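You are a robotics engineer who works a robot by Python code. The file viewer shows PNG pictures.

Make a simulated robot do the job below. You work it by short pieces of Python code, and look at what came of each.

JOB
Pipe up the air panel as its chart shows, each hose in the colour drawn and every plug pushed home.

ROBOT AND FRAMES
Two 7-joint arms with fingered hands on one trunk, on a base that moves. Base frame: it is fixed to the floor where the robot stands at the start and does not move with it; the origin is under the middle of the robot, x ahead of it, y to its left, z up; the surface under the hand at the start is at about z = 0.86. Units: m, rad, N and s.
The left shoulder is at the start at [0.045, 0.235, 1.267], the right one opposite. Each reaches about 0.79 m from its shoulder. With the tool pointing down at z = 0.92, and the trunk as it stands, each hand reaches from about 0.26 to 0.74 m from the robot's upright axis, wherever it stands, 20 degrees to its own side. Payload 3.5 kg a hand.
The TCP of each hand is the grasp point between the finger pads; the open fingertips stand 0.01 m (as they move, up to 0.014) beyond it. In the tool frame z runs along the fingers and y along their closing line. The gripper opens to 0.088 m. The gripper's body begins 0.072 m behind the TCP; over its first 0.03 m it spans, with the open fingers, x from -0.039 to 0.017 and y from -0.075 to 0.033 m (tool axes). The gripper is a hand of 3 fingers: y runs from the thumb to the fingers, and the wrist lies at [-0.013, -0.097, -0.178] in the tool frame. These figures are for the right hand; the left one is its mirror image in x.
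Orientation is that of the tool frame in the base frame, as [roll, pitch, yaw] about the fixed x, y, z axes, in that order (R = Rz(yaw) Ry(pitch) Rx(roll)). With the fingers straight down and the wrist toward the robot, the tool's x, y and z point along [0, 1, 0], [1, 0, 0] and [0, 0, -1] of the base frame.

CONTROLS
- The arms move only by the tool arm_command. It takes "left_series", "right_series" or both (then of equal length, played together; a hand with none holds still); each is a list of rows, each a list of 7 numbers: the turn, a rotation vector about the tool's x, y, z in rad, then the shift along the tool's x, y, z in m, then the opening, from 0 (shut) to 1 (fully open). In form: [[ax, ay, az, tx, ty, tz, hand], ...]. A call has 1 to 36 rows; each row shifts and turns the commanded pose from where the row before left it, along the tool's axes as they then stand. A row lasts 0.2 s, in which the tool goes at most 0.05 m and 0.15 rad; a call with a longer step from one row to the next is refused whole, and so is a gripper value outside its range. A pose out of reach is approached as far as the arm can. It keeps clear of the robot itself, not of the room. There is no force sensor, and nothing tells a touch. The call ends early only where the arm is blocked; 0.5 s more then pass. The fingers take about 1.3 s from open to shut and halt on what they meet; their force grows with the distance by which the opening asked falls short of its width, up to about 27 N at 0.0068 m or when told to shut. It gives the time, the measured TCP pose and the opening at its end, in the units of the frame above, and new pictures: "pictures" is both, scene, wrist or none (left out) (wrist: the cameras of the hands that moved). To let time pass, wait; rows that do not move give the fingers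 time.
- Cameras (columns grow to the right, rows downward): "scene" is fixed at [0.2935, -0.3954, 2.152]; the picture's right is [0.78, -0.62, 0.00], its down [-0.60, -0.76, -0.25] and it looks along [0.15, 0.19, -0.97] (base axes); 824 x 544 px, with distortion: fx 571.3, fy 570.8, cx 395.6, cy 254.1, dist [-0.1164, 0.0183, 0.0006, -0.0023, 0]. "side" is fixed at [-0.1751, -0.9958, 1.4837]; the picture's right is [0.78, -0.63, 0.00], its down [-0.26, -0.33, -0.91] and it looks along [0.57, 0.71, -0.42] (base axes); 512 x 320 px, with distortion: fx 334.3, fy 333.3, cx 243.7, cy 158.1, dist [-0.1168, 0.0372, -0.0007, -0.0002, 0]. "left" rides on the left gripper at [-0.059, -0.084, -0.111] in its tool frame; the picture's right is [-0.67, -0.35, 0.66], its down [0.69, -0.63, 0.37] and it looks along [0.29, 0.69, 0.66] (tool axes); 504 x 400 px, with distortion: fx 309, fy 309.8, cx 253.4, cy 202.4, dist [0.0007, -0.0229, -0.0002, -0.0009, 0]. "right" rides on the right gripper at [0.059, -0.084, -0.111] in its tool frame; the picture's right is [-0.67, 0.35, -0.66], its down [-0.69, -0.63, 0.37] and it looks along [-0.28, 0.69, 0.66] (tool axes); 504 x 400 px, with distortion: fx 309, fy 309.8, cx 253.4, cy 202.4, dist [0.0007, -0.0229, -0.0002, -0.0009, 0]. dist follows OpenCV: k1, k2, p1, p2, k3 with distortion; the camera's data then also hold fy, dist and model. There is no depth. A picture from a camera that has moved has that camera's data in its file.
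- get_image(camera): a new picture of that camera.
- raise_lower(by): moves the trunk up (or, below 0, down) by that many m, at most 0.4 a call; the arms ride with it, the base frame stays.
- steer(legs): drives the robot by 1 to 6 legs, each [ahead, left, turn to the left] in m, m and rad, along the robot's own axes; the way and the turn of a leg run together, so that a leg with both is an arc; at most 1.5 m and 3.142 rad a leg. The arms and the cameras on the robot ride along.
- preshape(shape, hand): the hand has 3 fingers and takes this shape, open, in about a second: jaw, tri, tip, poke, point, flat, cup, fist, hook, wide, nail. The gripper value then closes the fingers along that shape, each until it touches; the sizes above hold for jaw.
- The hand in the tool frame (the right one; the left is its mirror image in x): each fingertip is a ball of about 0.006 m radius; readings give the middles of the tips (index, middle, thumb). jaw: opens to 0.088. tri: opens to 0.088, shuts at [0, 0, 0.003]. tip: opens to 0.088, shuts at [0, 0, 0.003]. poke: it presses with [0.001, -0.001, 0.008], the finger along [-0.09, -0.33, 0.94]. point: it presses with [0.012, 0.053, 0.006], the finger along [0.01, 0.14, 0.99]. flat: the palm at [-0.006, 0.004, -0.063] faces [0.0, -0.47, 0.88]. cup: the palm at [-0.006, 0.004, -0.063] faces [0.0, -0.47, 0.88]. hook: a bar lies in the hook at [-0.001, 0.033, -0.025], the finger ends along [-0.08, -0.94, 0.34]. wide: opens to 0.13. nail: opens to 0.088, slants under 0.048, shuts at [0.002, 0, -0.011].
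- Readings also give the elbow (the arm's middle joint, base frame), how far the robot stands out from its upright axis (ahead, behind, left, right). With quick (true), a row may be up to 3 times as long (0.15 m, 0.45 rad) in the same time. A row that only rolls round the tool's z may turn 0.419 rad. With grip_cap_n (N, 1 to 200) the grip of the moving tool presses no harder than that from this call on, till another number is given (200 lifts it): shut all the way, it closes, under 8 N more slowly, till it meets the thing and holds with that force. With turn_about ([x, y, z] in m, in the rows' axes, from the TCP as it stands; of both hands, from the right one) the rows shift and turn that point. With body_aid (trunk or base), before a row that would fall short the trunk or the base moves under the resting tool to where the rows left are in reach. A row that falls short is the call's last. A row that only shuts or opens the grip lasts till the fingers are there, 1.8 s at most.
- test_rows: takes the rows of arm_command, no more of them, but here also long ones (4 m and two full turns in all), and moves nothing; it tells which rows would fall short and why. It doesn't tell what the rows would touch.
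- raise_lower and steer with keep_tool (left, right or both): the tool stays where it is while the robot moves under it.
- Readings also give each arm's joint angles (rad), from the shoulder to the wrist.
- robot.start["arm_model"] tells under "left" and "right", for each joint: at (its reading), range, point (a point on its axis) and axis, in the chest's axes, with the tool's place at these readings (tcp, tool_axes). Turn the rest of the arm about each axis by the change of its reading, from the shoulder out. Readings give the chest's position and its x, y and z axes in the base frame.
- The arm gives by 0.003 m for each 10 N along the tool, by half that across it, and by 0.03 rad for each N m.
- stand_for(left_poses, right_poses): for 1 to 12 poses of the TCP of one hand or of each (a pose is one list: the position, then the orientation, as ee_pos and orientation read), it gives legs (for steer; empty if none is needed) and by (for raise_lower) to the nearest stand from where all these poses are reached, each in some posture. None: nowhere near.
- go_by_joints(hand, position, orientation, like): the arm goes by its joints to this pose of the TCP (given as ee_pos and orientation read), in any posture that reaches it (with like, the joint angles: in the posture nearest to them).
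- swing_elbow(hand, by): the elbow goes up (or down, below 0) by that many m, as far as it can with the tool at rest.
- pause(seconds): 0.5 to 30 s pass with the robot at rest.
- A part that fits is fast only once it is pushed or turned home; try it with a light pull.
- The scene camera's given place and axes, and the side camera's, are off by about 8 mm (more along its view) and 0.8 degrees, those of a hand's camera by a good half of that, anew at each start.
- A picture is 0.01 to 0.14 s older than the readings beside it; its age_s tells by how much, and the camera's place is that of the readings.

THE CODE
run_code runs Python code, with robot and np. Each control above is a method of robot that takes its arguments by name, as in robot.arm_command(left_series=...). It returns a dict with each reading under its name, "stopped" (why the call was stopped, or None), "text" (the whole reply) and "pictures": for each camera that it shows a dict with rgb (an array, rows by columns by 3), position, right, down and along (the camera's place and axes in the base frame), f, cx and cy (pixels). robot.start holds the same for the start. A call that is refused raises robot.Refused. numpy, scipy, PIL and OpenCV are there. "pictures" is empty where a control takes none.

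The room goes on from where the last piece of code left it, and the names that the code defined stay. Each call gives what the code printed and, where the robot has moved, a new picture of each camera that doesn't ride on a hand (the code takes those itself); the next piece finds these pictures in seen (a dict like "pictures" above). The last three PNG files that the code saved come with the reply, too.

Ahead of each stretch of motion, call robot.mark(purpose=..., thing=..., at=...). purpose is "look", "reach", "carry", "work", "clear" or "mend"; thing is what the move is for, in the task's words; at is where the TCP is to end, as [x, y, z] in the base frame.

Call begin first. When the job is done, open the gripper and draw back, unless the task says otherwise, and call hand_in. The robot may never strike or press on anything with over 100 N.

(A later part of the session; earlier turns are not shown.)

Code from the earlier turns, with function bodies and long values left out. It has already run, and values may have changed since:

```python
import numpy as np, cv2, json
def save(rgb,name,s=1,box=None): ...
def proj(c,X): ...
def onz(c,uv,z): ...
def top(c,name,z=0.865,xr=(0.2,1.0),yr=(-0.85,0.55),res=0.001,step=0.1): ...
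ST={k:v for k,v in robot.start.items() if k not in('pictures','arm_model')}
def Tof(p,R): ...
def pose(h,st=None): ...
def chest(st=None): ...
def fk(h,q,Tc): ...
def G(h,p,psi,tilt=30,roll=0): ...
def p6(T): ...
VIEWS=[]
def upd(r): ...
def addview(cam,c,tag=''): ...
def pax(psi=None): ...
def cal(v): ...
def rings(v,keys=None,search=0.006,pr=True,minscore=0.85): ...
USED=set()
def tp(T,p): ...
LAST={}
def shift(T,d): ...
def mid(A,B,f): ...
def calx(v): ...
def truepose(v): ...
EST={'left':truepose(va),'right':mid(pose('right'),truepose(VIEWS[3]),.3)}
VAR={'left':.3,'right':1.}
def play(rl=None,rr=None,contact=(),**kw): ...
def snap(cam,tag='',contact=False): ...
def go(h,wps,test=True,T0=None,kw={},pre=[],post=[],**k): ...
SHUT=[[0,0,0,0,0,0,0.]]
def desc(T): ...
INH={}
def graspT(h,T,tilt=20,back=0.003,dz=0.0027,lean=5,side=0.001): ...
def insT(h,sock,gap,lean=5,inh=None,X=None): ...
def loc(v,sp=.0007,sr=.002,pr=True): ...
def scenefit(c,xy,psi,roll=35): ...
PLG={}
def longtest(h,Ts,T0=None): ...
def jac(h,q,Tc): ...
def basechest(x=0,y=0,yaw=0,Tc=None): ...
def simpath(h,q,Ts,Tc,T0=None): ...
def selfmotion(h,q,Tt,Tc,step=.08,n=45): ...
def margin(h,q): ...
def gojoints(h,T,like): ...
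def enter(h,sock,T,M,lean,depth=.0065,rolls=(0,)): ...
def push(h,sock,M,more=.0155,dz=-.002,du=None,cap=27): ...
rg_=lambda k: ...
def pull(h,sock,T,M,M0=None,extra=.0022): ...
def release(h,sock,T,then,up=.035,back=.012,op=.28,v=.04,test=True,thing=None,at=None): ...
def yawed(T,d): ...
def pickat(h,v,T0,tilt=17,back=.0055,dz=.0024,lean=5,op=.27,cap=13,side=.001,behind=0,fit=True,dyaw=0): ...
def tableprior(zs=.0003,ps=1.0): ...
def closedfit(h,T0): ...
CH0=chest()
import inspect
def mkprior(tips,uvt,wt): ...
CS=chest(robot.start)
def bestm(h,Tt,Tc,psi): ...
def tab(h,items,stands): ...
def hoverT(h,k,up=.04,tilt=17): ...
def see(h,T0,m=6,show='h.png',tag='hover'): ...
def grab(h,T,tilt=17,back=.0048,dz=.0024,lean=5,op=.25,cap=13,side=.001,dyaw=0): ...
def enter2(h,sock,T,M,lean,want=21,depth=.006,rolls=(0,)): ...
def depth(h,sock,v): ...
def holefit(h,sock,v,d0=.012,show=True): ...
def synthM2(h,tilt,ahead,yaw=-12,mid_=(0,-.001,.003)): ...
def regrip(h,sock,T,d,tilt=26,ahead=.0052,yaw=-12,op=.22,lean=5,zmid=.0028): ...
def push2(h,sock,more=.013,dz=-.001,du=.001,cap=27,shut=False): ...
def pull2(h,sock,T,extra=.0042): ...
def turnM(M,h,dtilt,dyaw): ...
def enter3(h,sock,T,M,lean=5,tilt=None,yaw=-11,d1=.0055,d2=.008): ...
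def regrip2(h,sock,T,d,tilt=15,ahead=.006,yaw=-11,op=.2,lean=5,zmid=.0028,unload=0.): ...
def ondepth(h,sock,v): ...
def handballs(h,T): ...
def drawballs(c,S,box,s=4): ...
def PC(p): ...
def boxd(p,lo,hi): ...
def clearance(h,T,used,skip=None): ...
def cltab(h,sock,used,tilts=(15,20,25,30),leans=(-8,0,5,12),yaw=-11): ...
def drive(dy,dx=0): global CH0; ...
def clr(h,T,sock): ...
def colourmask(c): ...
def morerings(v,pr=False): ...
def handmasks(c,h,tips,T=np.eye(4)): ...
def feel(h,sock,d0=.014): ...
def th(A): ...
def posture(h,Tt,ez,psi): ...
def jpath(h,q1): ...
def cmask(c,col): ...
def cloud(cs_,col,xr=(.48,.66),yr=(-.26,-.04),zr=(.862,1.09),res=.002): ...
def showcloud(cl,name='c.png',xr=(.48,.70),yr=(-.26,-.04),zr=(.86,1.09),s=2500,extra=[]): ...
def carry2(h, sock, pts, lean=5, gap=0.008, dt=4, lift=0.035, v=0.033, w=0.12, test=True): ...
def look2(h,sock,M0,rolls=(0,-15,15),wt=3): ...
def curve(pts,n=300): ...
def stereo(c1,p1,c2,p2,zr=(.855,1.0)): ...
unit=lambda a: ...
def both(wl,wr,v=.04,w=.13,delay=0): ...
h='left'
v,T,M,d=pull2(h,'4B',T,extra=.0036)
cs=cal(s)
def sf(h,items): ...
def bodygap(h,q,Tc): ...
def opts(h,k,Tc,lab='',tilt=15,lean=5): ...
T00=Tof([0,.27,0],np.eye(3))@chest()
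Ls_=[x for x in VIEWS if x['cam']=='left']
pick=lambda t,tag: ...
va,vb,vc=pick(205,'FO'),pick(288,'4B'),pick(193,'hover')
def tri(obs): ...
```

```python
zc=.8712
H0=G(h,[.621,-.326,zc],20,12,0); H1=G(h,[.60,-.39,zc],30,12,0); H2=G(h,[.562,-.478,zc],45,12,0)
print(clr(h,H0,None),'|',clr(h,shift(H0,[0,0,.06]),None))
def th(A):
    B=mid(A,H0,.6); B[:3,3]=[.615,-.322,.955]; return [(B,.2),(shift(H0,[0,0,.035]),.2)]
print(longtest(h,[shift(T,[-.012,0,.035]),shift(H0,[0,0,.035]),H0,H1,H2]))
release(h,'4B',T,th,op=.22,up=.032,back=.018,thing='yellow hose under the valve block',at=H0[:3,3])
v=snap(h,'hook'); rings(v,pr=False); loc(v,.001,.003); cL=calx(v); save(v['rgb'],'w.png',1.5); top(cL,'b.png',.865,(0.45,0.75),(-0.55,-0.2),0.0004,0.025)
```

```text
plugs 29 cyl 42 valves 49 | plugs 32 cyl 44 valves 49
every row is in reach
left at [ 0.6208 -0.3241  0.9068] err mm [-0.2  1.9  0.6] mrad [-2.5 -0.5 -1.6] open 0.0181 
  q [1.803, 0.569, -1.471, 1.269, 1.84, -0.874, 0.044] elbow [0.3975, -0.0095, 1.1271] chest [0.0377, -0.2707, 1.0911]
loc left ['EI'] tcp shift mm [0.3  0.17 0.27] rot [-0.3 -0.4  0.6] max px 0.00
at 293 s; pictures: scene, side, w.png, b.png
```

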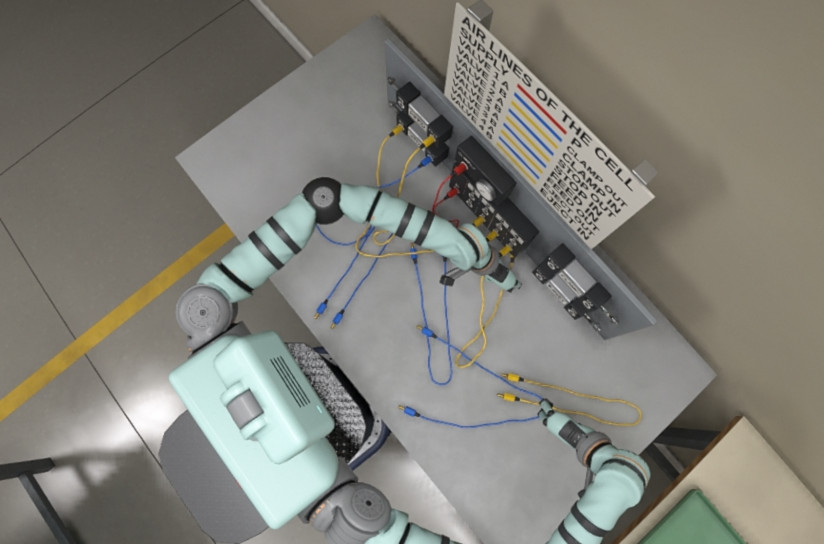

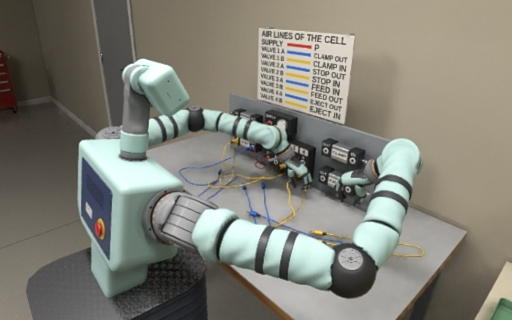

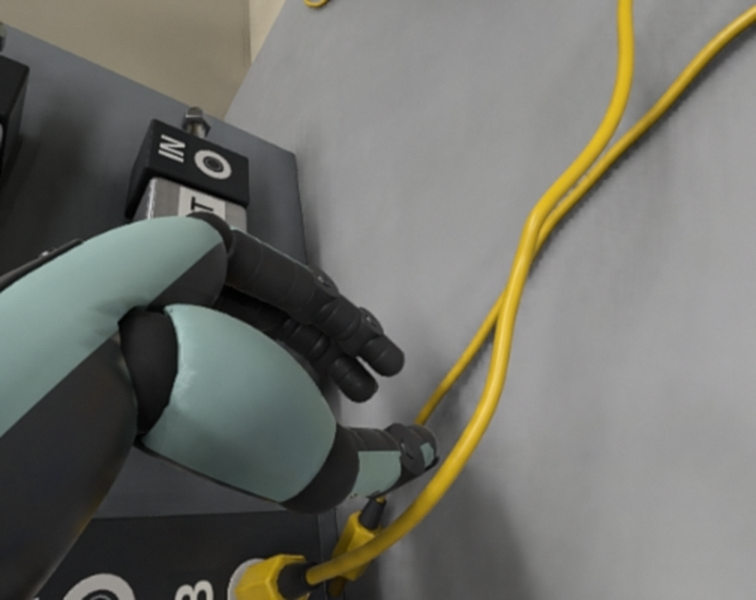

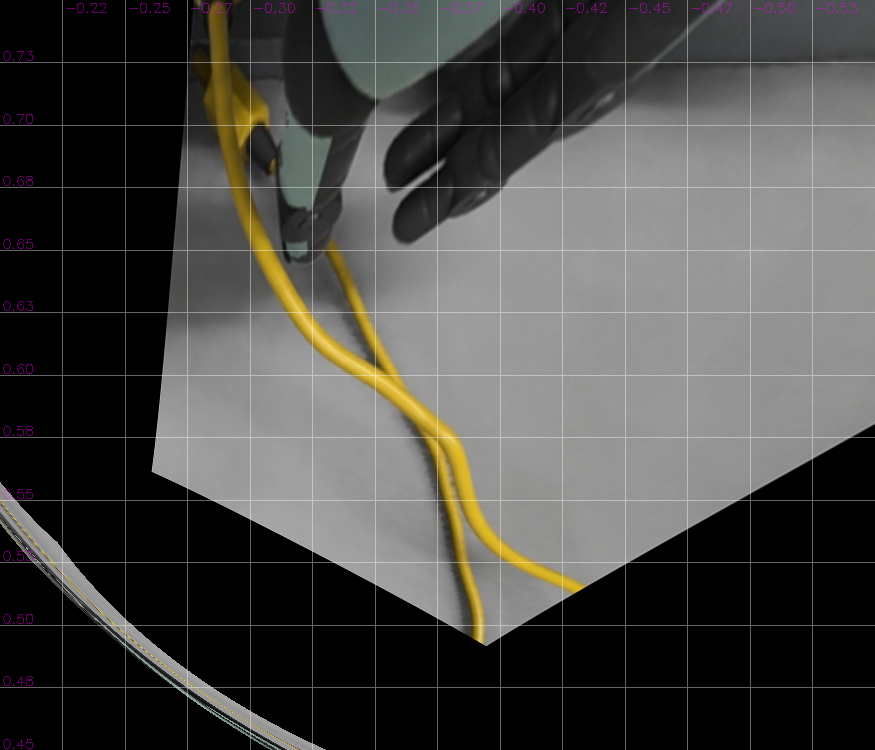

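```python
EST[h]=truepose(v); VAR[h]=.3
H0=G(h,[.6205,-.343,zc],26,12,0); H1=G(h,[.597,-.40,zc],35,12,0); H2=G(h,[.560,-.476,zc],50,12,0)
r=go(h,[(shift(H0,[0,0,.018]),.2),(H0,.2,.5)],v=.016,blend=.4)
play(rl=SHUT,contact=(h,),grip_cap_n=4); print(ST['left_fingertips'])
robot.mark(purpose='mend',thing='yellow hose plug out from under the valve block',at=list(H2[:3,3]))
r=go(h,[(H1,0),(H2,0)],v=.018,kw=dict(contact=(h,)))
v=snap(h,'hook',True); save(v['rgb'],'w.png',1.5)
s=snap('scene'); cs=cal(s); top(cs,'top.png',.865,(0.2,0.8),(-0.8,0.0),0.0007,0.05)
```

```text
left at [ 0.621  -0.344   0.8708] err mm [ 0.5 -1.  -0.4] mrad [-1.6  4.2 -7.7] open 0.0187 
  q [1.803, 0.482, -1.567, 1.222, 1.709, -0.787, 0.229] elbow [0.3976, -0.0301, 1.1159] chest [0.0372, -0.2713, 1.0919]
[[-0.006, 0.0054, 0.004], [0.0103, 0.003, 0.005], [-0.0001, -0.0062, 0.0042]]
left at [ 0.5599 -0.4765  0.8711] err mm [-0.1 -0.5 -0.1] mrad [-2.9  0.4 -3. ] open 0.0 
  q [2.005, 0.033, -1.696, 0.998, 1.559, -1.037, 1.131] elbow [0.3639, -0.1736, 1.1316] chest [0.0378, -0.2711, 1.091]
at 299 s; pictures: scene, side, w.png, top.png
```

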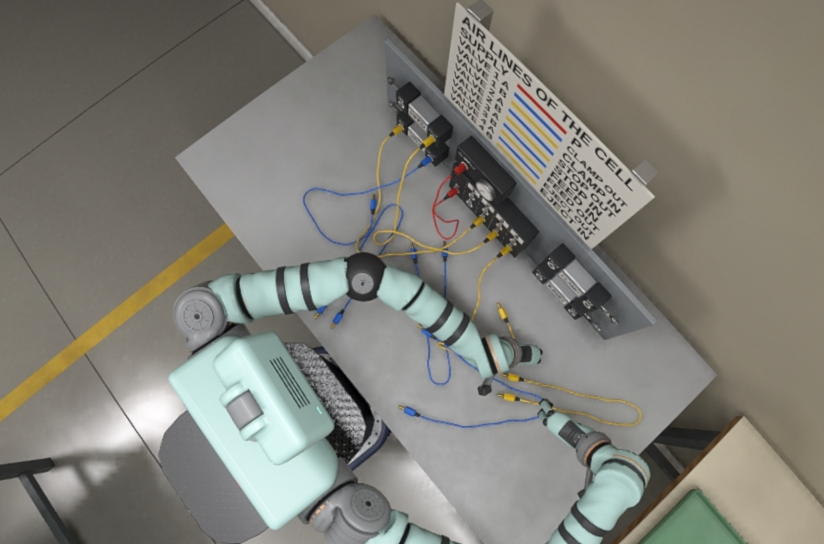

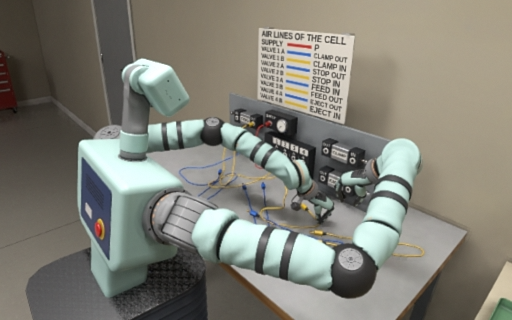

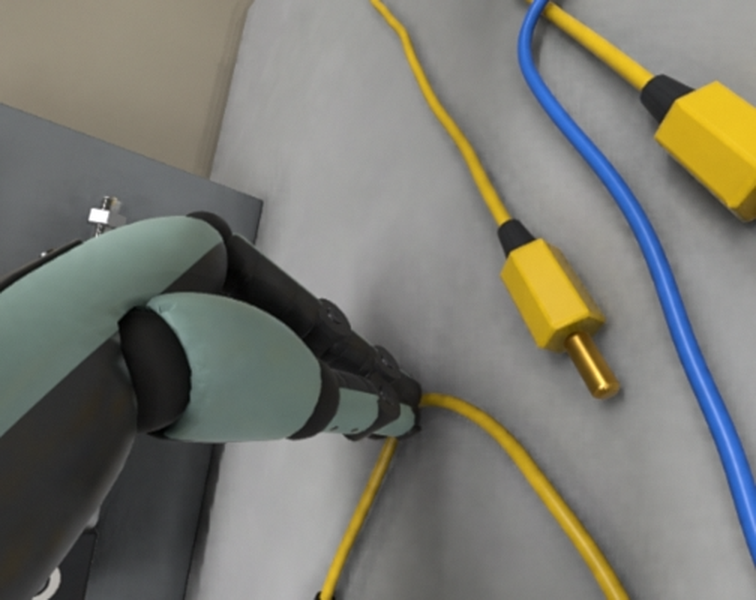

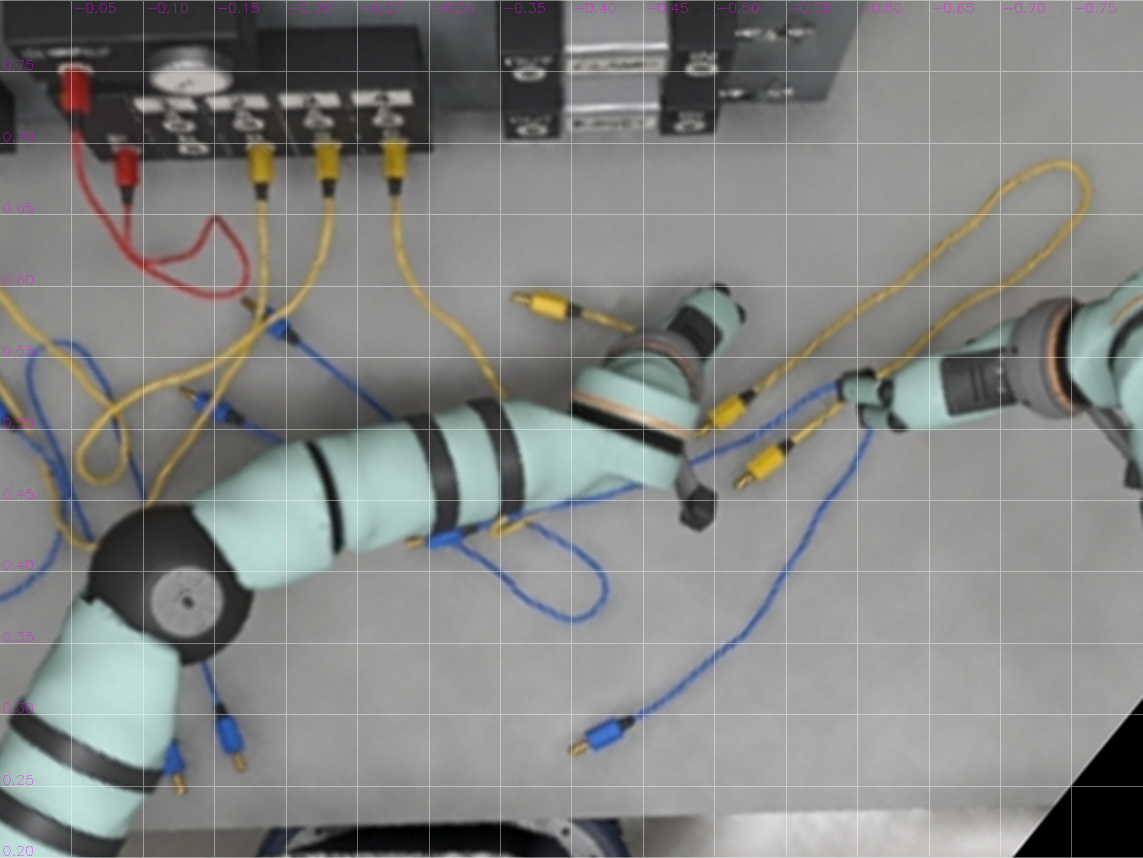

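```python
PLG['yR1a'],e=scenefit(cs,(.586,-.383),78); print(desc(PLG['yR1a']),e)
robot.mark(purpose='clear',thing='yellow hose',at=list(EST[h][:3,3]+[0,0,.04]))
play(rl=[[0,0,0,0,0,0,.24]])
Hv=hoverT(h,'yR1a',up=.05,tilt=15); A=shift(EST[h],[.003,.006,.04])
robot.mark(purpose='reach',thing=LAST['thing'],at=list(graspT(h,PLG['yR1a'],15)[:3,3]))
r=go(h,[(A,.24,.6),(Hv,.24)],v=.035)
def drive(dy,dx=0,keep=None):
    global CH0
    r=upd(robot.steer(legs=[[dx,dy,0]],**({'keep_tool':keep} if keep else {}))); print(r['stopped'],ST['robot x, y, heading'])
    for k in('left','right'): EST[k]=pose(k); VAR[k]=1.
    CH0=chest(); return r
r=drive(-.2,keep='left'); print(np.round(p6(EST[h]),3),ST['left_joint angles'],ST['left_elbow'])
s=snap('scene'); cs=cal(s); top(cs,'top.png',.865,(0.2,0.8),(-0.8,0.0),0.0007,0.05)
v,T,e=see(h,PLG['yR1a'],m=8)
```

```text
c [ 0.5858 -0.3848  0.8685] yaw 75.5 pitch 0.0 roll 35.0 tip [ 0.5927 -0.3583  0.8685] 0.4364399105624831
left at [ 0.5867 -0.391   0.9208] err mm [ 1.08 -1.58 -0.13] mrad [ 1.7 -2.6  2.1] open 0.0221 
  q [2.169, 0.197, -1.831, 1.234, 1.635, -1.319, 1.714] elbow [0.3647, -0.1424, 1.191] chest [0.0378, -0.2713, 1.0915]
None [-0.0003, -0.4736, -0.007]
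[ 0.587 -0.391  0.921  3.051 -0.263  1.337] [2.159, 0.801, -1.969, 1.843, 1.342, -1.182, 1.768] [0.3613, -0.1656, 1.2329]
loc left ['3A', 'EI'] tcp shift mm [-0.25  1.    0.68] rot [-0.7 -1.   2.3] max px 0.03
plug c [ 0.6017 -0.393   0.8685] yaw 77.2 pitch 0.1 roll 13.4 tip [ 0.6078 -0.3663  0.8685] e 0.73 moved 17.9 mm
at 307 s; pictures: scene, side, top.png, h.png
```

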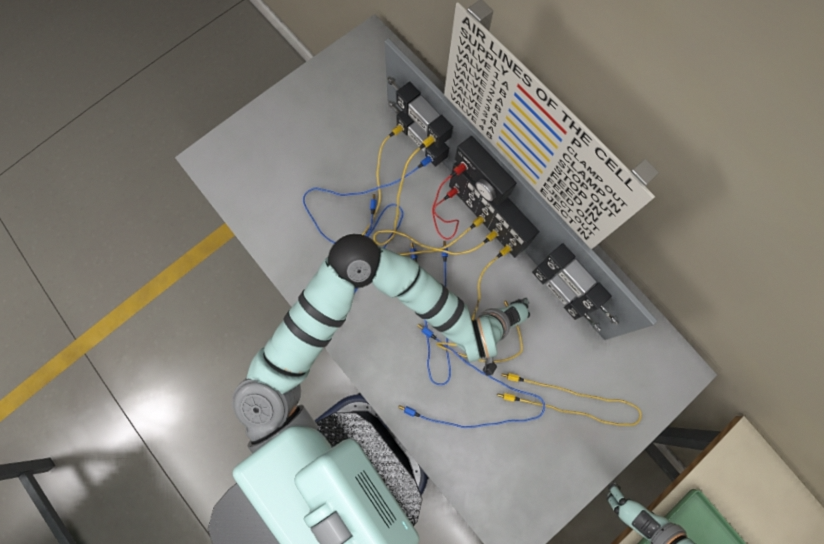

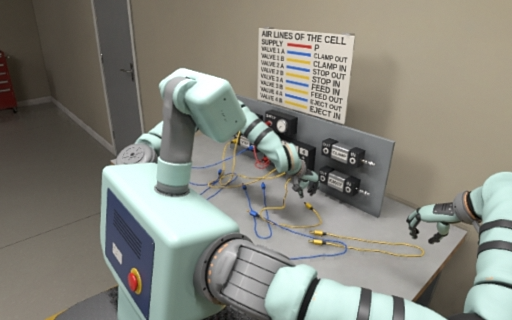

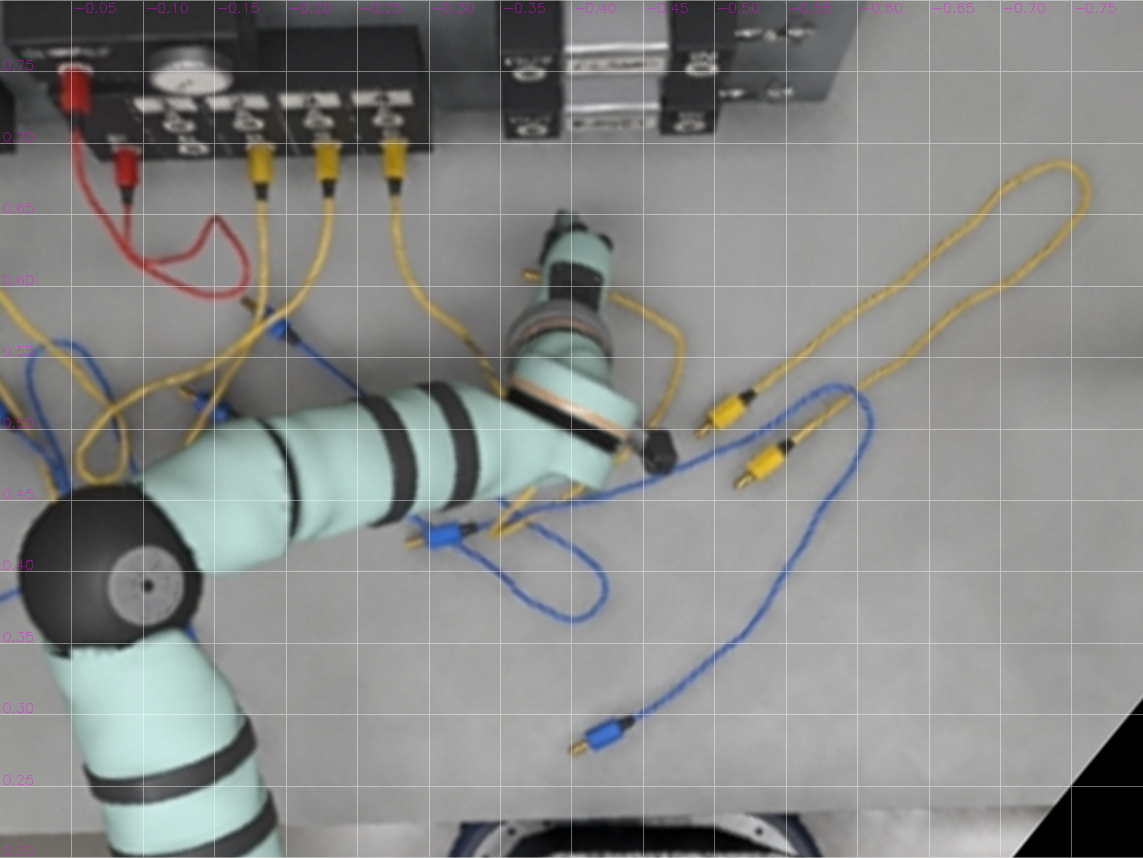

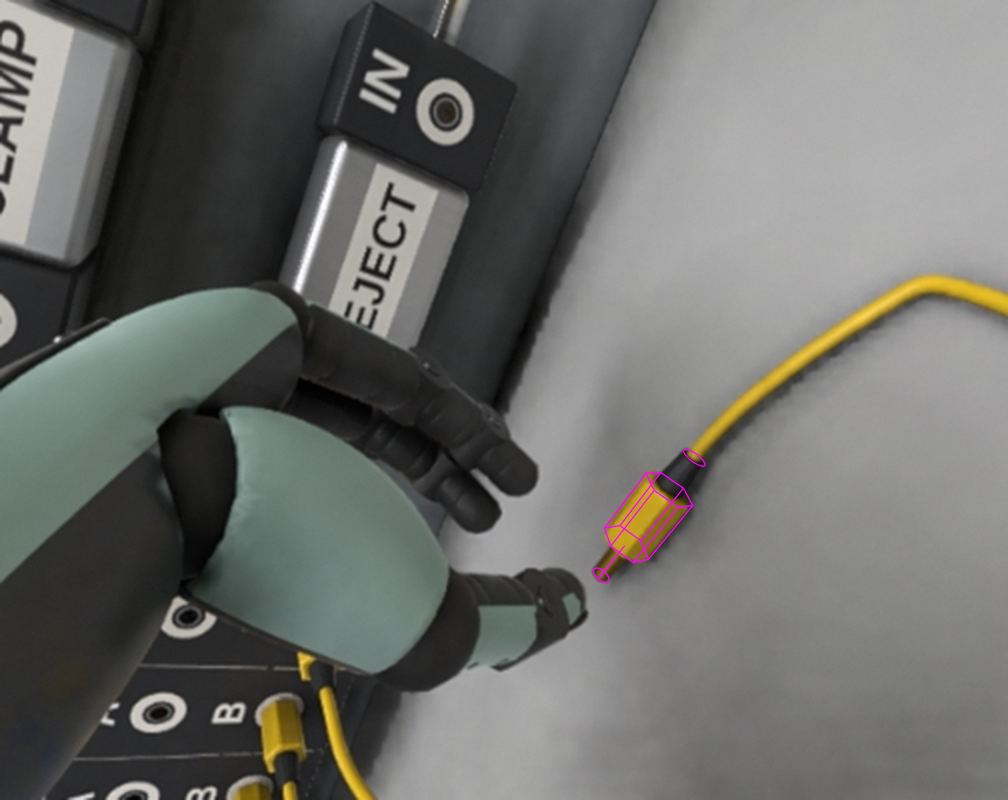

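```python
print(clr(h,graspT(h,T,15),None))
v1,M=grab(h,T,tilt=15,back=.0052,dz=.002,op=.24)
assert abs(M[2,3]-.004)<.002 and .002<M[0,3]<.007
Mx=carry2(h,'EI',[(.55,[.60,-.44,.94],1),(.97,lambda p:p+[-.018,0,.002],.7)],lean=5,dt=3,lift=.03)
v,T,M=look2(h,'EI',INH[h])
```

```text
cyl 52 back 88 valves 102
left at [ 0.6005 -0.3978  0.872 ] err mm [-1.05  0.46  1.47] mrad [ 4.5  0.8 -0.7] open 0.0222 
  q [2.046, 0.702, -1.976, 1.724, 1.26, -1.171, 1.82] elbow [0.3788, -0.1836, 1.1953] chest [0.0361, -0.4724, 1.0927]
closed c(mm) [ 4.5 -1.9  3.8] tilt 14.8 yaw -0.6 tip(mm) [30.9 -2.2 10.8] e 0.65 tips [[-9.3, -11.8, -2.2], [4.1, -11.2, 2.6], [-3.6, 9.6, -1.1]] c [ 0.6007 -0.3929  0.8685] yaw 77.8 pitch 0.3 roll 31.3 
[[-0.0049, 0.0097, 0.0025], [0.009, 0.01, 0.0024], [0.0005, -0.012, 0.0021]]
clear: [['cyl', '53'], ['cyl', '67'], ['cyl', '46'], ['cyl', '29']]
left at [ 0.6471 -0.4823  0.9437] err mm [-0.1  -0.99  0.06] mrad [-8.6  0.5  4.4] open 0.0099 
  q [1.766, 0.688, -1.421, 1.182, 2.293, -0.874, -0.726] elbow [0.3903, -0.1713, 1.1289] chest [0.0369, -0.4719, 1.0942]
loc left ['EI'] tcp shift mm [ 0.6   0.89 -0.05] rot [ 0.4 -0.2  0.8] max px 0.05
in hand c(mm) [ 4.3 -1.5  4.9] tilt 19.5 yaw 1.1 tip(mm) [30. -1. 14.] e 0.89 tips [[-9.3, -11.5, -1.2], [4.1, -10.3, 4.1], [-4.4, 10.3, -0.0]] c [ 0.653  -0.4812  0.94  ] yaw -0.0 pitch -1.6 roll 35.1 
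EI: tip depth -7.1 right 1.6 up -1.8 mm | axis right 1.6 up -1.6 deg
at 314 s; pictures: scene, side, a.png, w.png
```

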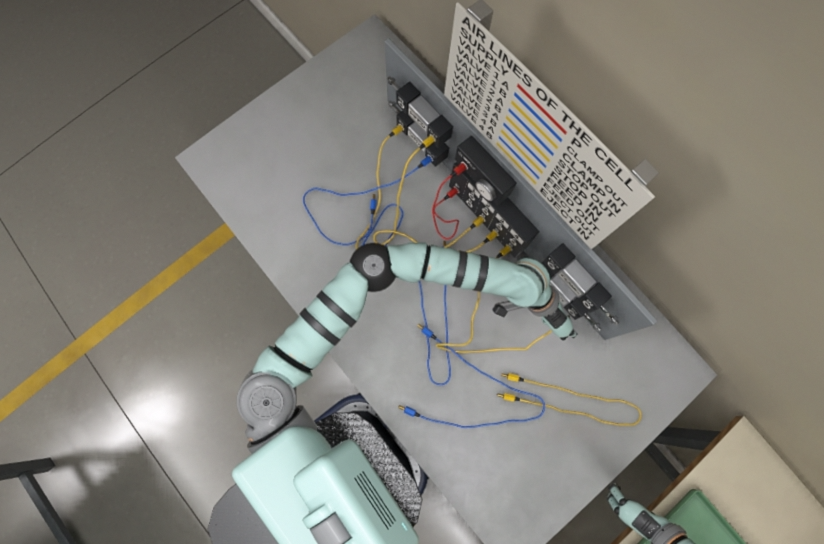

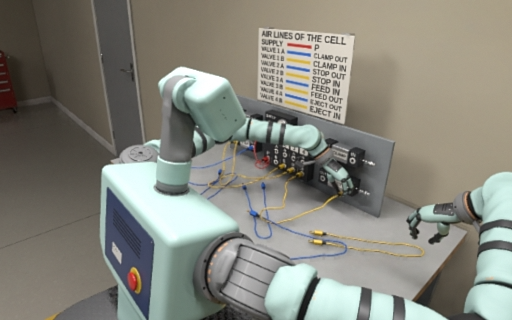

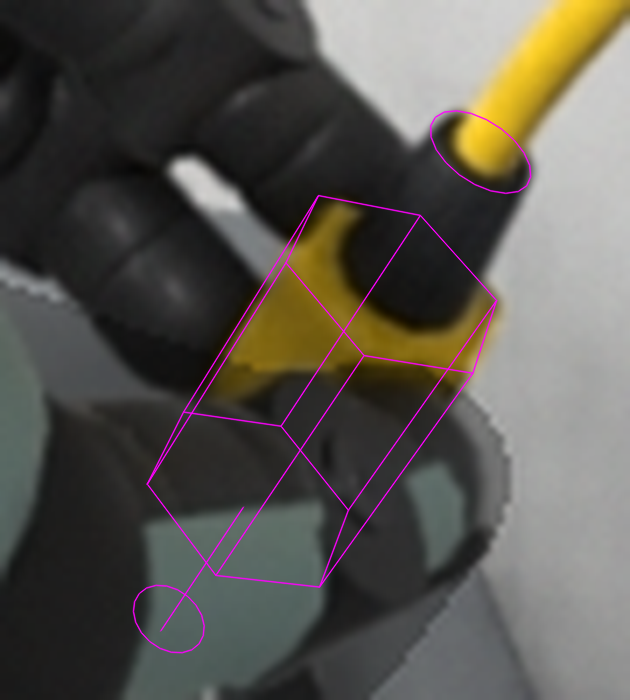

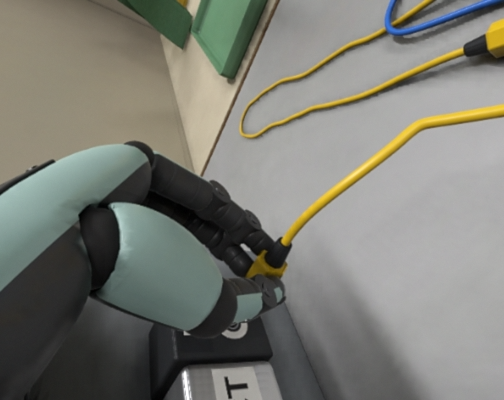

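```python
def seat(h,sock,T,M,lean,tilt,yaw=-9,dz=-.0008):
    n,u,w=pax(); v,T,M,d=enter3(h,sock,T,M,lean=lean,tilt=tilt,yaw=yaw); lg=(T[:3,3]-EST[h][:3,3])@n
    if not(lg>-.0016 and .0042<d<.0095): print('CHECK: not entered as expected'); save(v['rgb'],'w.png'); return v,T,M,d
    v,T,M,d=push2(h,sock,more=.0147,dz=dz,du=.001); dd=ondepth(h,sock,v)
    if dd<13.7: print('CHECK: not home'); save(v['rgb'],'w.png'); return v,T,M,d
    v,T,M,d=pull2(h,sock,T,extra=.004); dd=ondepth(h,sock,v); save(v['rgb'],'w.png'); return v,T,M,d
print(clr(h,insT(h,'EI',-.0055,5,M),'EI'),'|',clr(h,insT(h,'EI',-.018,5,turnM(M,h,4.5,-10)),'EI'))
v,T,M,d=seat(h,'EI',T,M,5,24)
```

```text
cyl 16 back 52 valves 84 | cyl 8 back 44 valves 68
aim c(mm) [ 4.1 -2.3  5.2] tilt 24.0 yaw -9.0 tip(mm) [28.8 -6.5 16.2]
hand vs command: depth -1.5 right -0.2 up 0.8 mm [ 5.6 -0.3 -3.6]
EI in bore: depth 7.3 axis right -5.2 up 4.1 deg | centre right 2.4 up -1.8 mm | e 0.83
c(mm) [ 4.2 -0.   8.3] tilt 19.4 yaw -14.0 tip(mm) [29.2 -6.7 17.1] | tips (along,right,up) [[-11.9, 8.0, 1.3], [0.9, 7.5, 7.7], [-5.9, -11.7, 2.6]] TCP to face 27.0
hand vs command: depth -4.5 right 0.9 up 0.9 mm [ 5.2  1.6 -5.2]
EI in bore: depth 16.3 axis right -4.1 up 4.1 deg | centre right 1.4 up -1.3 mm | e 0.90
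c(mm) [ 2.1 -0.7  5.9] tilt 19.3 yaw -13.0 tip(mm) [27.2 -6.8 14.7] | tips (along,right,up) [[-9.6, 8.3, -1.1], [4.8, 7.7, 6.4], [-3.4, -11.2, 1.0]] TCP to face 15.2
EI depth on axis 14.30
hand vs command: depth 0.1 right -0.2 up -0.1 mm [ 5.7 -0.7  0.7]
EI in bore: depth 16.3 axis right -2.3 up 4.7 deg | centre right 1.6 up -1.2 mm | e 0.90
c(mm) [ 5.7 -0.9  7.3] tilt 19.0 yaw -10.8 tip(mm) [31.1 -6.  16.1] | tips (along,right,up) [[-13.7, 9.1, -1.2], [-0.5, 8.1, 6.2], [-3.2, -11.4, 2.6]] TCP to face 19.1
EI depth on axis 14.38
at 318 s; pictures: scene, side, a.png, w.png
```

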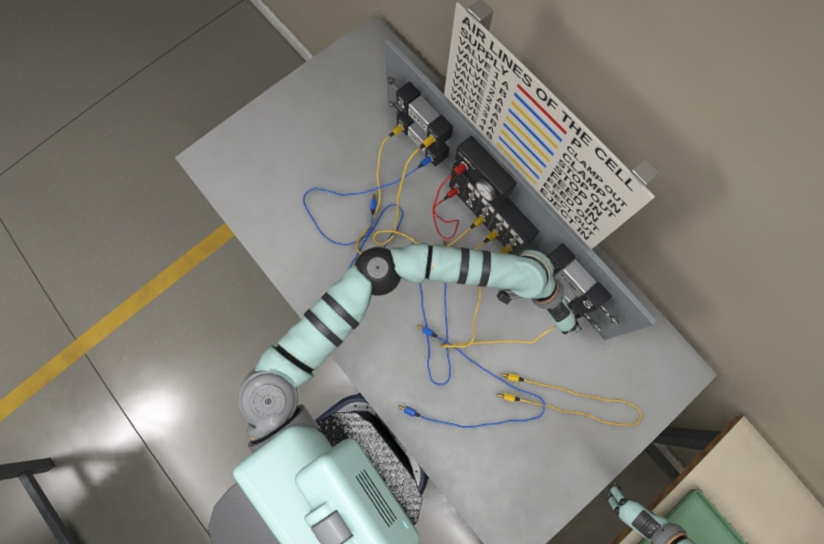

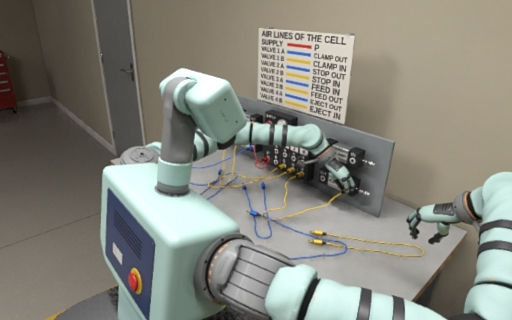

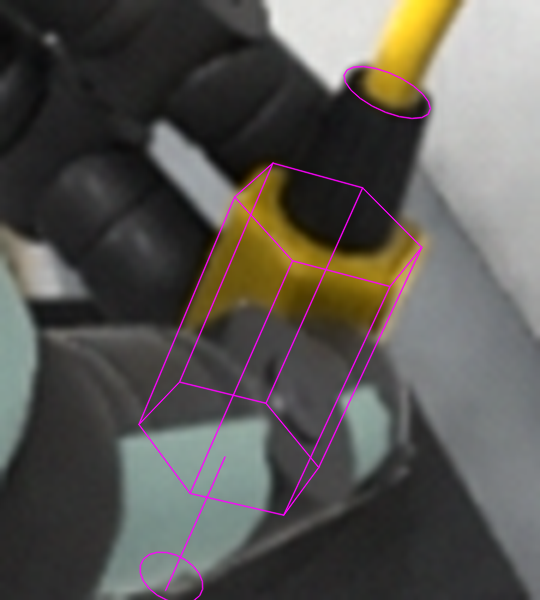

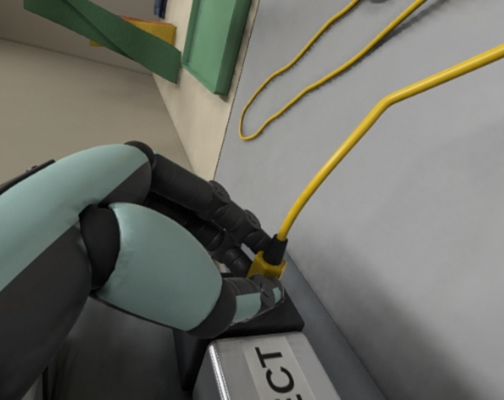

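```python
USED.add('EI')
s=snap('scene'); cs=cal(s); top(cs,'top.png',.865,(0.2,0.8),(-0.8,0.0),0.0007,0.05)
Tc=chest(); Thi=Tof([0,-.4736,0],np.eye(3))@CS
for tilt,lean in((15,5),(15,0),(10,5),(10,0),(20,5),(15,10)): opts('right','bR2',Tc,'t%d l%d'%(tilt,lean),tilt,lean)
for f in(.2,.35,.5):
    Tc2=mid(Tc,Thi,f); opts('right','bR2',Tc2,'up %.2f'%(f*.157))
    for hh,k in(('right','EO'),('left','CI'),('left','4A'),('left','1B')): m=bestm(hh,insT(hh,k,-.023,3,synthM2(hh,25,.0045,-9)),Tc2,0); print('    ',hh,k,m and round(m[0],2))
    opts('left','bR1',Tc2); opts('left','yR2b',Tc2)
```

```text
t15 l5 right bR2 margin 0.04 gap 0.176 [ 1.54  0.34 -1.24  1.69  2.82 -2.09 -1.3 ] elbow [ 0.39 -0.69  1.03]
t15 l0 right bR2 margin 0.14 gap 0.169 [ 1.54  0.37 -1.24  1.76  2.72 -2.02 -1.32] elbow [ 0.39 -0.7   1.04]
t10 l5 right bR2 margin 0.02 gap 0.172 [ 1.59  0.31 -1.29  1.67  2.84 -2.1  -1.25] elbow [ 0.39 -0.68  1.04]
t10 l0 right bR2 margin 0.12 gap 0.165 [ 1.61  0.34 -1.29  1.74  2.74 -2.02 -1.27] elbow [ 0.39 -0.68  1.05]
t20 l5 right bR2 margin 0.05 gap 0.180 [ 1.48  0.37 -1.2   1.71  2.81 -2.07 -1.36] elbow [ 0.39 -0.7   1.02]
t15 l10 right bR2 margin -0.06 gap 0.183 [ 1.53  0.31 -1.25  1.61  2.93 -2.16 -1.28] elbow [ 0.39 -0.68  1.03]
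up 0.03 right bR2 margin 0.10 gap 0.189 [ 1.45  0.31 -1.27  1.62  2.76 -2.11 -1.36] elbow [ 0.37 -0.69  1.04]
     right EO 0.41
     left CI 0.8
     left 4A 0.97
     left 1B 0.67
 left bR1 margin 0.12 gap 0.166 [ 2.18  0.62 -2.23  2.24  1.57 -1.6   2.89] elbow [ 0.36 -0.21  1.27]
 left yR2b margin 0.32 gap 0.141 [ 2.16 -0.08 -2.06  1.14  2.33 -1.81  2.68] elbow [ 0.33 -0.41  1.19]
up 0.05 right bR2 margin 0.15 gap 0.198 [ 1.37  0.27 -1.27  1.55  2.71 -2.14 -1.39] elbow [ 0.36 -0.69  1.05]
     right EO None
     left CI 0.74
     left 4A 0.91
     left 1B 0.53
 left bR1 margin 0.12 gap 0.184 [ 1.81  0.75 -1.94  2.19  1.57 -1.97  2.88] elbow [ 0.37 -0.15  1.2 ]
 left yR2b margin 0.30 gap 0.154 [ 2.03 -0.1  -2.03  1.07  2.24 -1.85  2.69] elbow [ 0.33 -0.41  1.19]
up 0.08 right bR2 margin 0.19 gap 0.205 [ 1.28  0.23 -1.26  1.48  2.67 -2.2  -1.41] elbow [ 0.34 -0.69  1.05]
     right EO None
     left CI 0.67
     left 4A 0.82
     left 1B 0.16
 left bR1 margin 0.18 gap 0.186 [ 1.08  0.74 -1.27  2.12  1.56 -2.67  2.82] elbow [ 0.31 -0.1   1.05]
 left yR2b margin 0.28 gap 0.167 [ 1.87 -0.12 -1.94  0.98  2.11 -1.93  2.7 ] elbow [ 0.33 -0.4   1.18]
at 318 s; pictures: top.png
```

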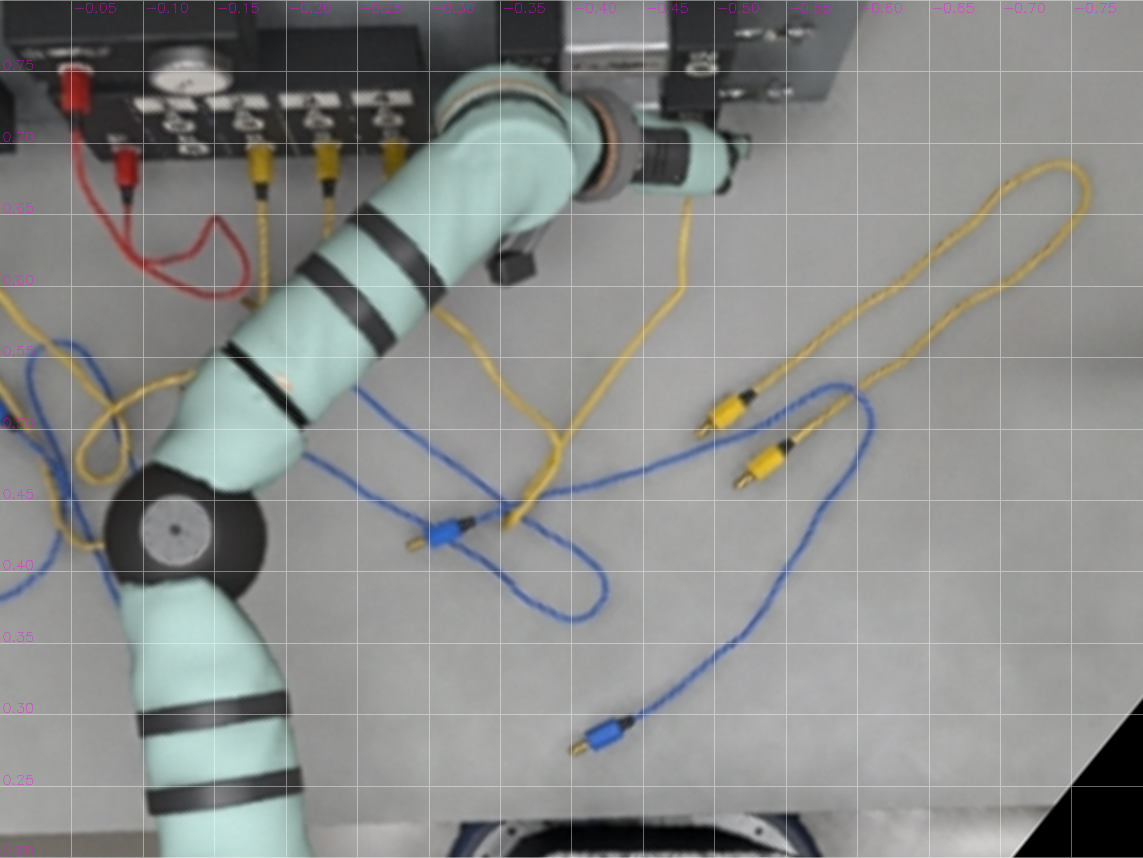

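```python
PkL=G('left',[.48,-.16,1.06],60,17,-5)
def th(A):
    B=mid(A,PkL,.3); B[:3,3]=[.575,-.44,1.02]; return [(B,.24),(PkL,.24)]
release(h,'EI',T,th,op=.24,up=.032,back=.018,thing='blue hose plug')
h='right'; LAST['thing']='blue hose plug'
Hv=shift(graspT(h,yawed(PLG['bR2'],-6),15,.005,.002,0),[0,0,.042])
def posture(h,Tt,ez,psi,q0=None):
    k=psi if h=='left' else -psi; q0=np.array([1.7,.7,-1.3,1.5,2.,-1.7,np.clip(-.4+np.radians(k)*1.3,-2.5,3.2)]) if q0 is None else q0
    o=[(margin(h,q),q,e) for q,e in selfmotion(h,q0,Tt,chest(),step=.04,n=70) if q[5]<0 and margin(h,q)>0]
    m=min(o,key=lambda t:abs(t[2][2]-ez)-.02*t[0]); print('posture',np.round(m[1],2),'margin %.2f'%m[0],'elbow',np.round(m[2],3)); return m[1]
q1=posture(h,Hv,1.055,112,np.array([1.54,.37,-1.24,1.76,2.72,-2.02,-1.32])); jpath(h,q1)
for q,e,el in simpath(h,q1,[graspT(h,PLG['bR2'],15,.005,.002,1)],chest()): print(np.round(q,2),round(e,4),np.round(el,3))
```

```text
left at [ 0.4817 -0.1596  1.0592] err mm [ 1.7  0.4 -0.8] mrad [-2.9 -2.1 -2.8] open 0.0203 
  q [2.347, 1.874, -1.861, 2.238, 1.77, -1.117, 0.616] elbow [0.1371, 0.0437, 1.2109] chest [0.0363, -0.4711, 1.0922]
posture [ 1.59  0.42 -1.17  1.81  2.78 -1.98 -1.21] margin 0.08 elbow [ 0.395 -0.708  1.057]
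   [ 0.496 -0.8    1.032] elbow [ 0.227 -0.978  1.085]
   [ 0.496 -0.724  1.   ] elbow [ 0.268 -0.952  1.061]
   [ 0.48  -0.645  0.977] elbow [ 0.307 -0.916  1.046]
   [ 0.449 -0.569  0.96 ] elbow [ 0.341 -0.871  1.039]
   [ 0.403 -0.504  0.946] elbow [ 0.369 -0.82   1.039]
   [ 0.347 -0.456  0.931] elbow [ 0.387 -0.765  1.046]
   [ 0.287 -0.427  0.913] elbow [ 0.395 -0.708  1.057]
[ 1.54  0.36 -1.24  1.75  2.74 -2.03 -1.32] 0.0 [ 0.391 -0.697  1.034]
at 323 s; pictures: scene, side
```

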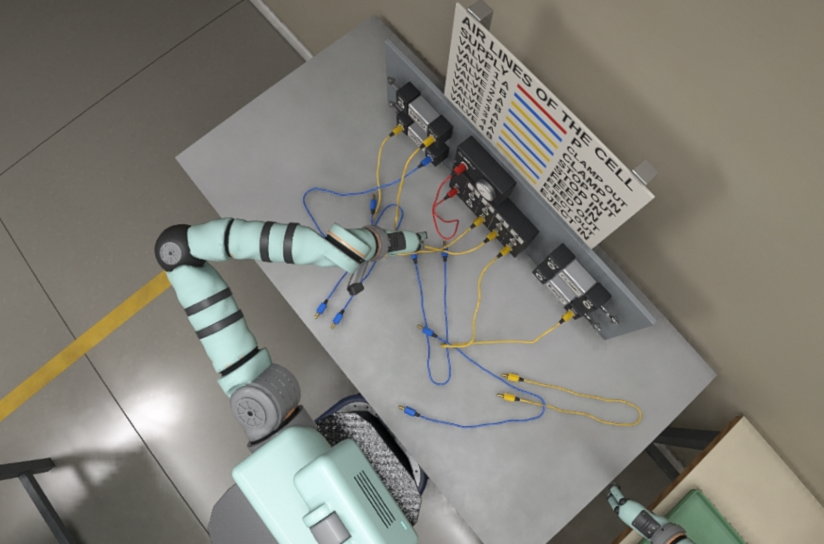

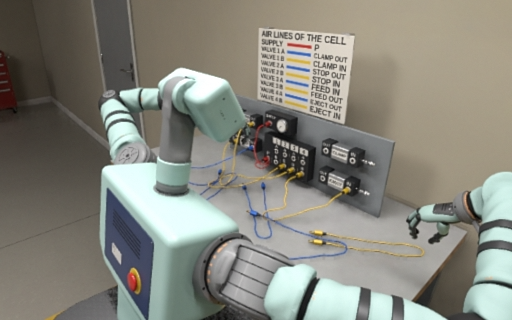

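```python
robot.mark(purpose='reach',thing=LAST['thing'],at=list(graspT(h,PLG['bR2'],15)[:3,3]))
r=gojoints(h,Hv,q1)
v,T,e=see(h,PLG['bR2'])
for lean in(0,2,4): print(lean,longtest(h,[graspT(h,T,14,.005,.0024,lean)]))
```

```text
right at [ 0.2864 -0.4271  0.9119] err mm [-0.58 -0.05 -0.63] mrad [-4.8  1.8  0.8] open 0.0205 
  q [1.599, 0.419, -1.169, 1.82, 2.784, -1.974, -1.206] elbow [0.3929, -0.707, 1.0603] chest [0.036, -0.4683, 1.0939]
plug c [ 0.2854 -0.4243  0.8686] yaw 117.7 pitch -0.0 roll 10.0 tip [ 0.2727 -0.4001  0.8685] e 0.81 moved 2.3 mm
0 every row is in reach
2 every row is in reach
4 every row is in reach
at 325 s; pictures: scene, side, h.png
```

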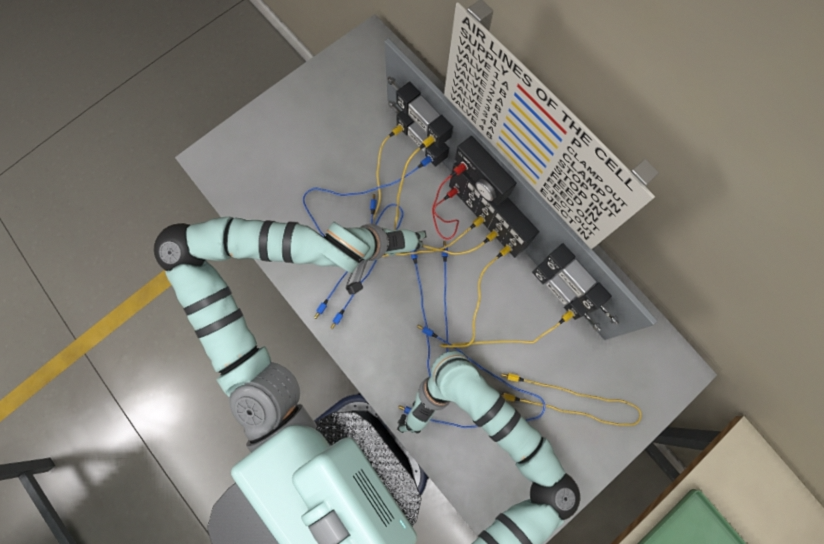

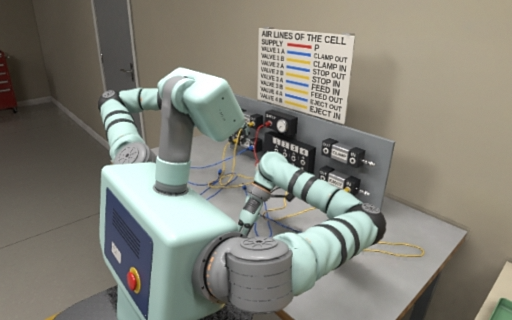

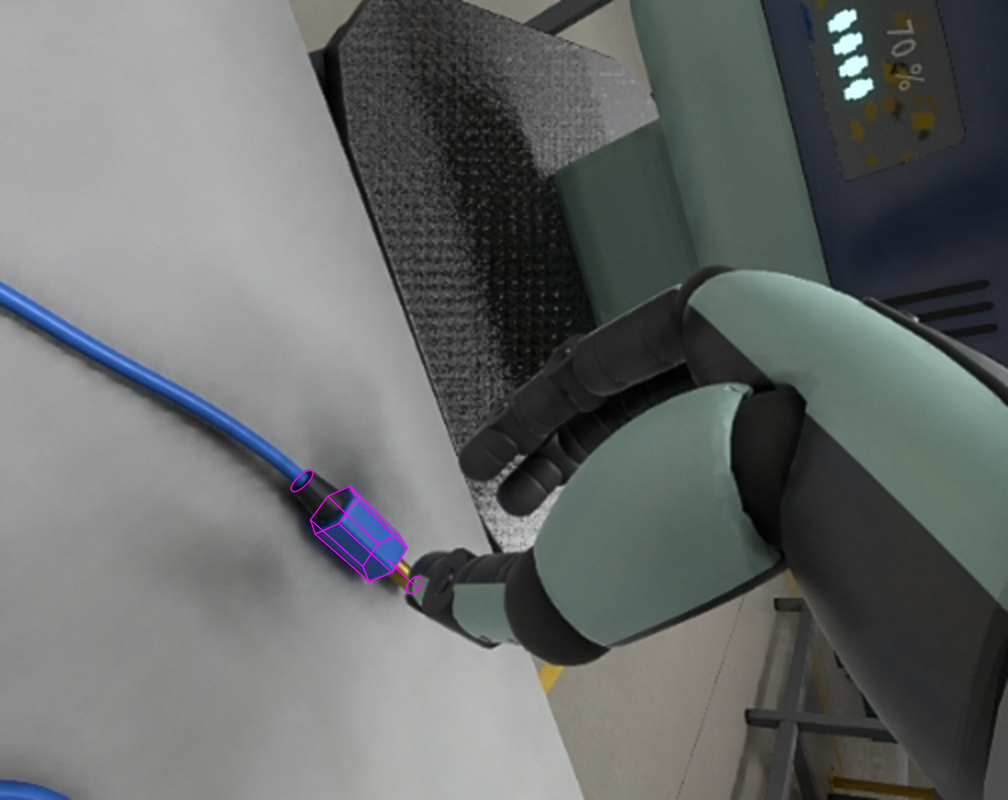

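```python
v1,M=grab(h,T,tilt=14,back=.0054,dz=.0022,lean=3,op=.24,side=.0003)
```

```text
right at [ 0.2864 -0.4292  0.8709] err mm [-1.24 -0.01  0.17] mrad [5.5 0.2 0.4] open 0.0205 
  q [1.545, 0.363, -1.243, 1.742, 2.782, -2.053, -1.292] elbow [0.3911, -0.6959, 1.0388] chest [0.036, -0.4682, 1.0939]
closed c(mm) [-4.3 -0.9  3.5] tilt 14.1 yaw 1.9 tip(mm) [-30.8  -0.   10.1] e 0.84 tips [[-8.6, 11.1, -2.9], [4.8, 10.1, 1.8], [-3.9, -10.5, -1.0]] c [ 0.2855 -0.4242  0.8685] yaw 119.5 pitch 0.1 roll 1.1 
[[0.0049, 0.0088, 0.0049], [-0.0089, 0.0106, 0.0028], [-0.0003, -0.0111, 0.002]]
at 328 s; pictures: scene, side, a.png
```

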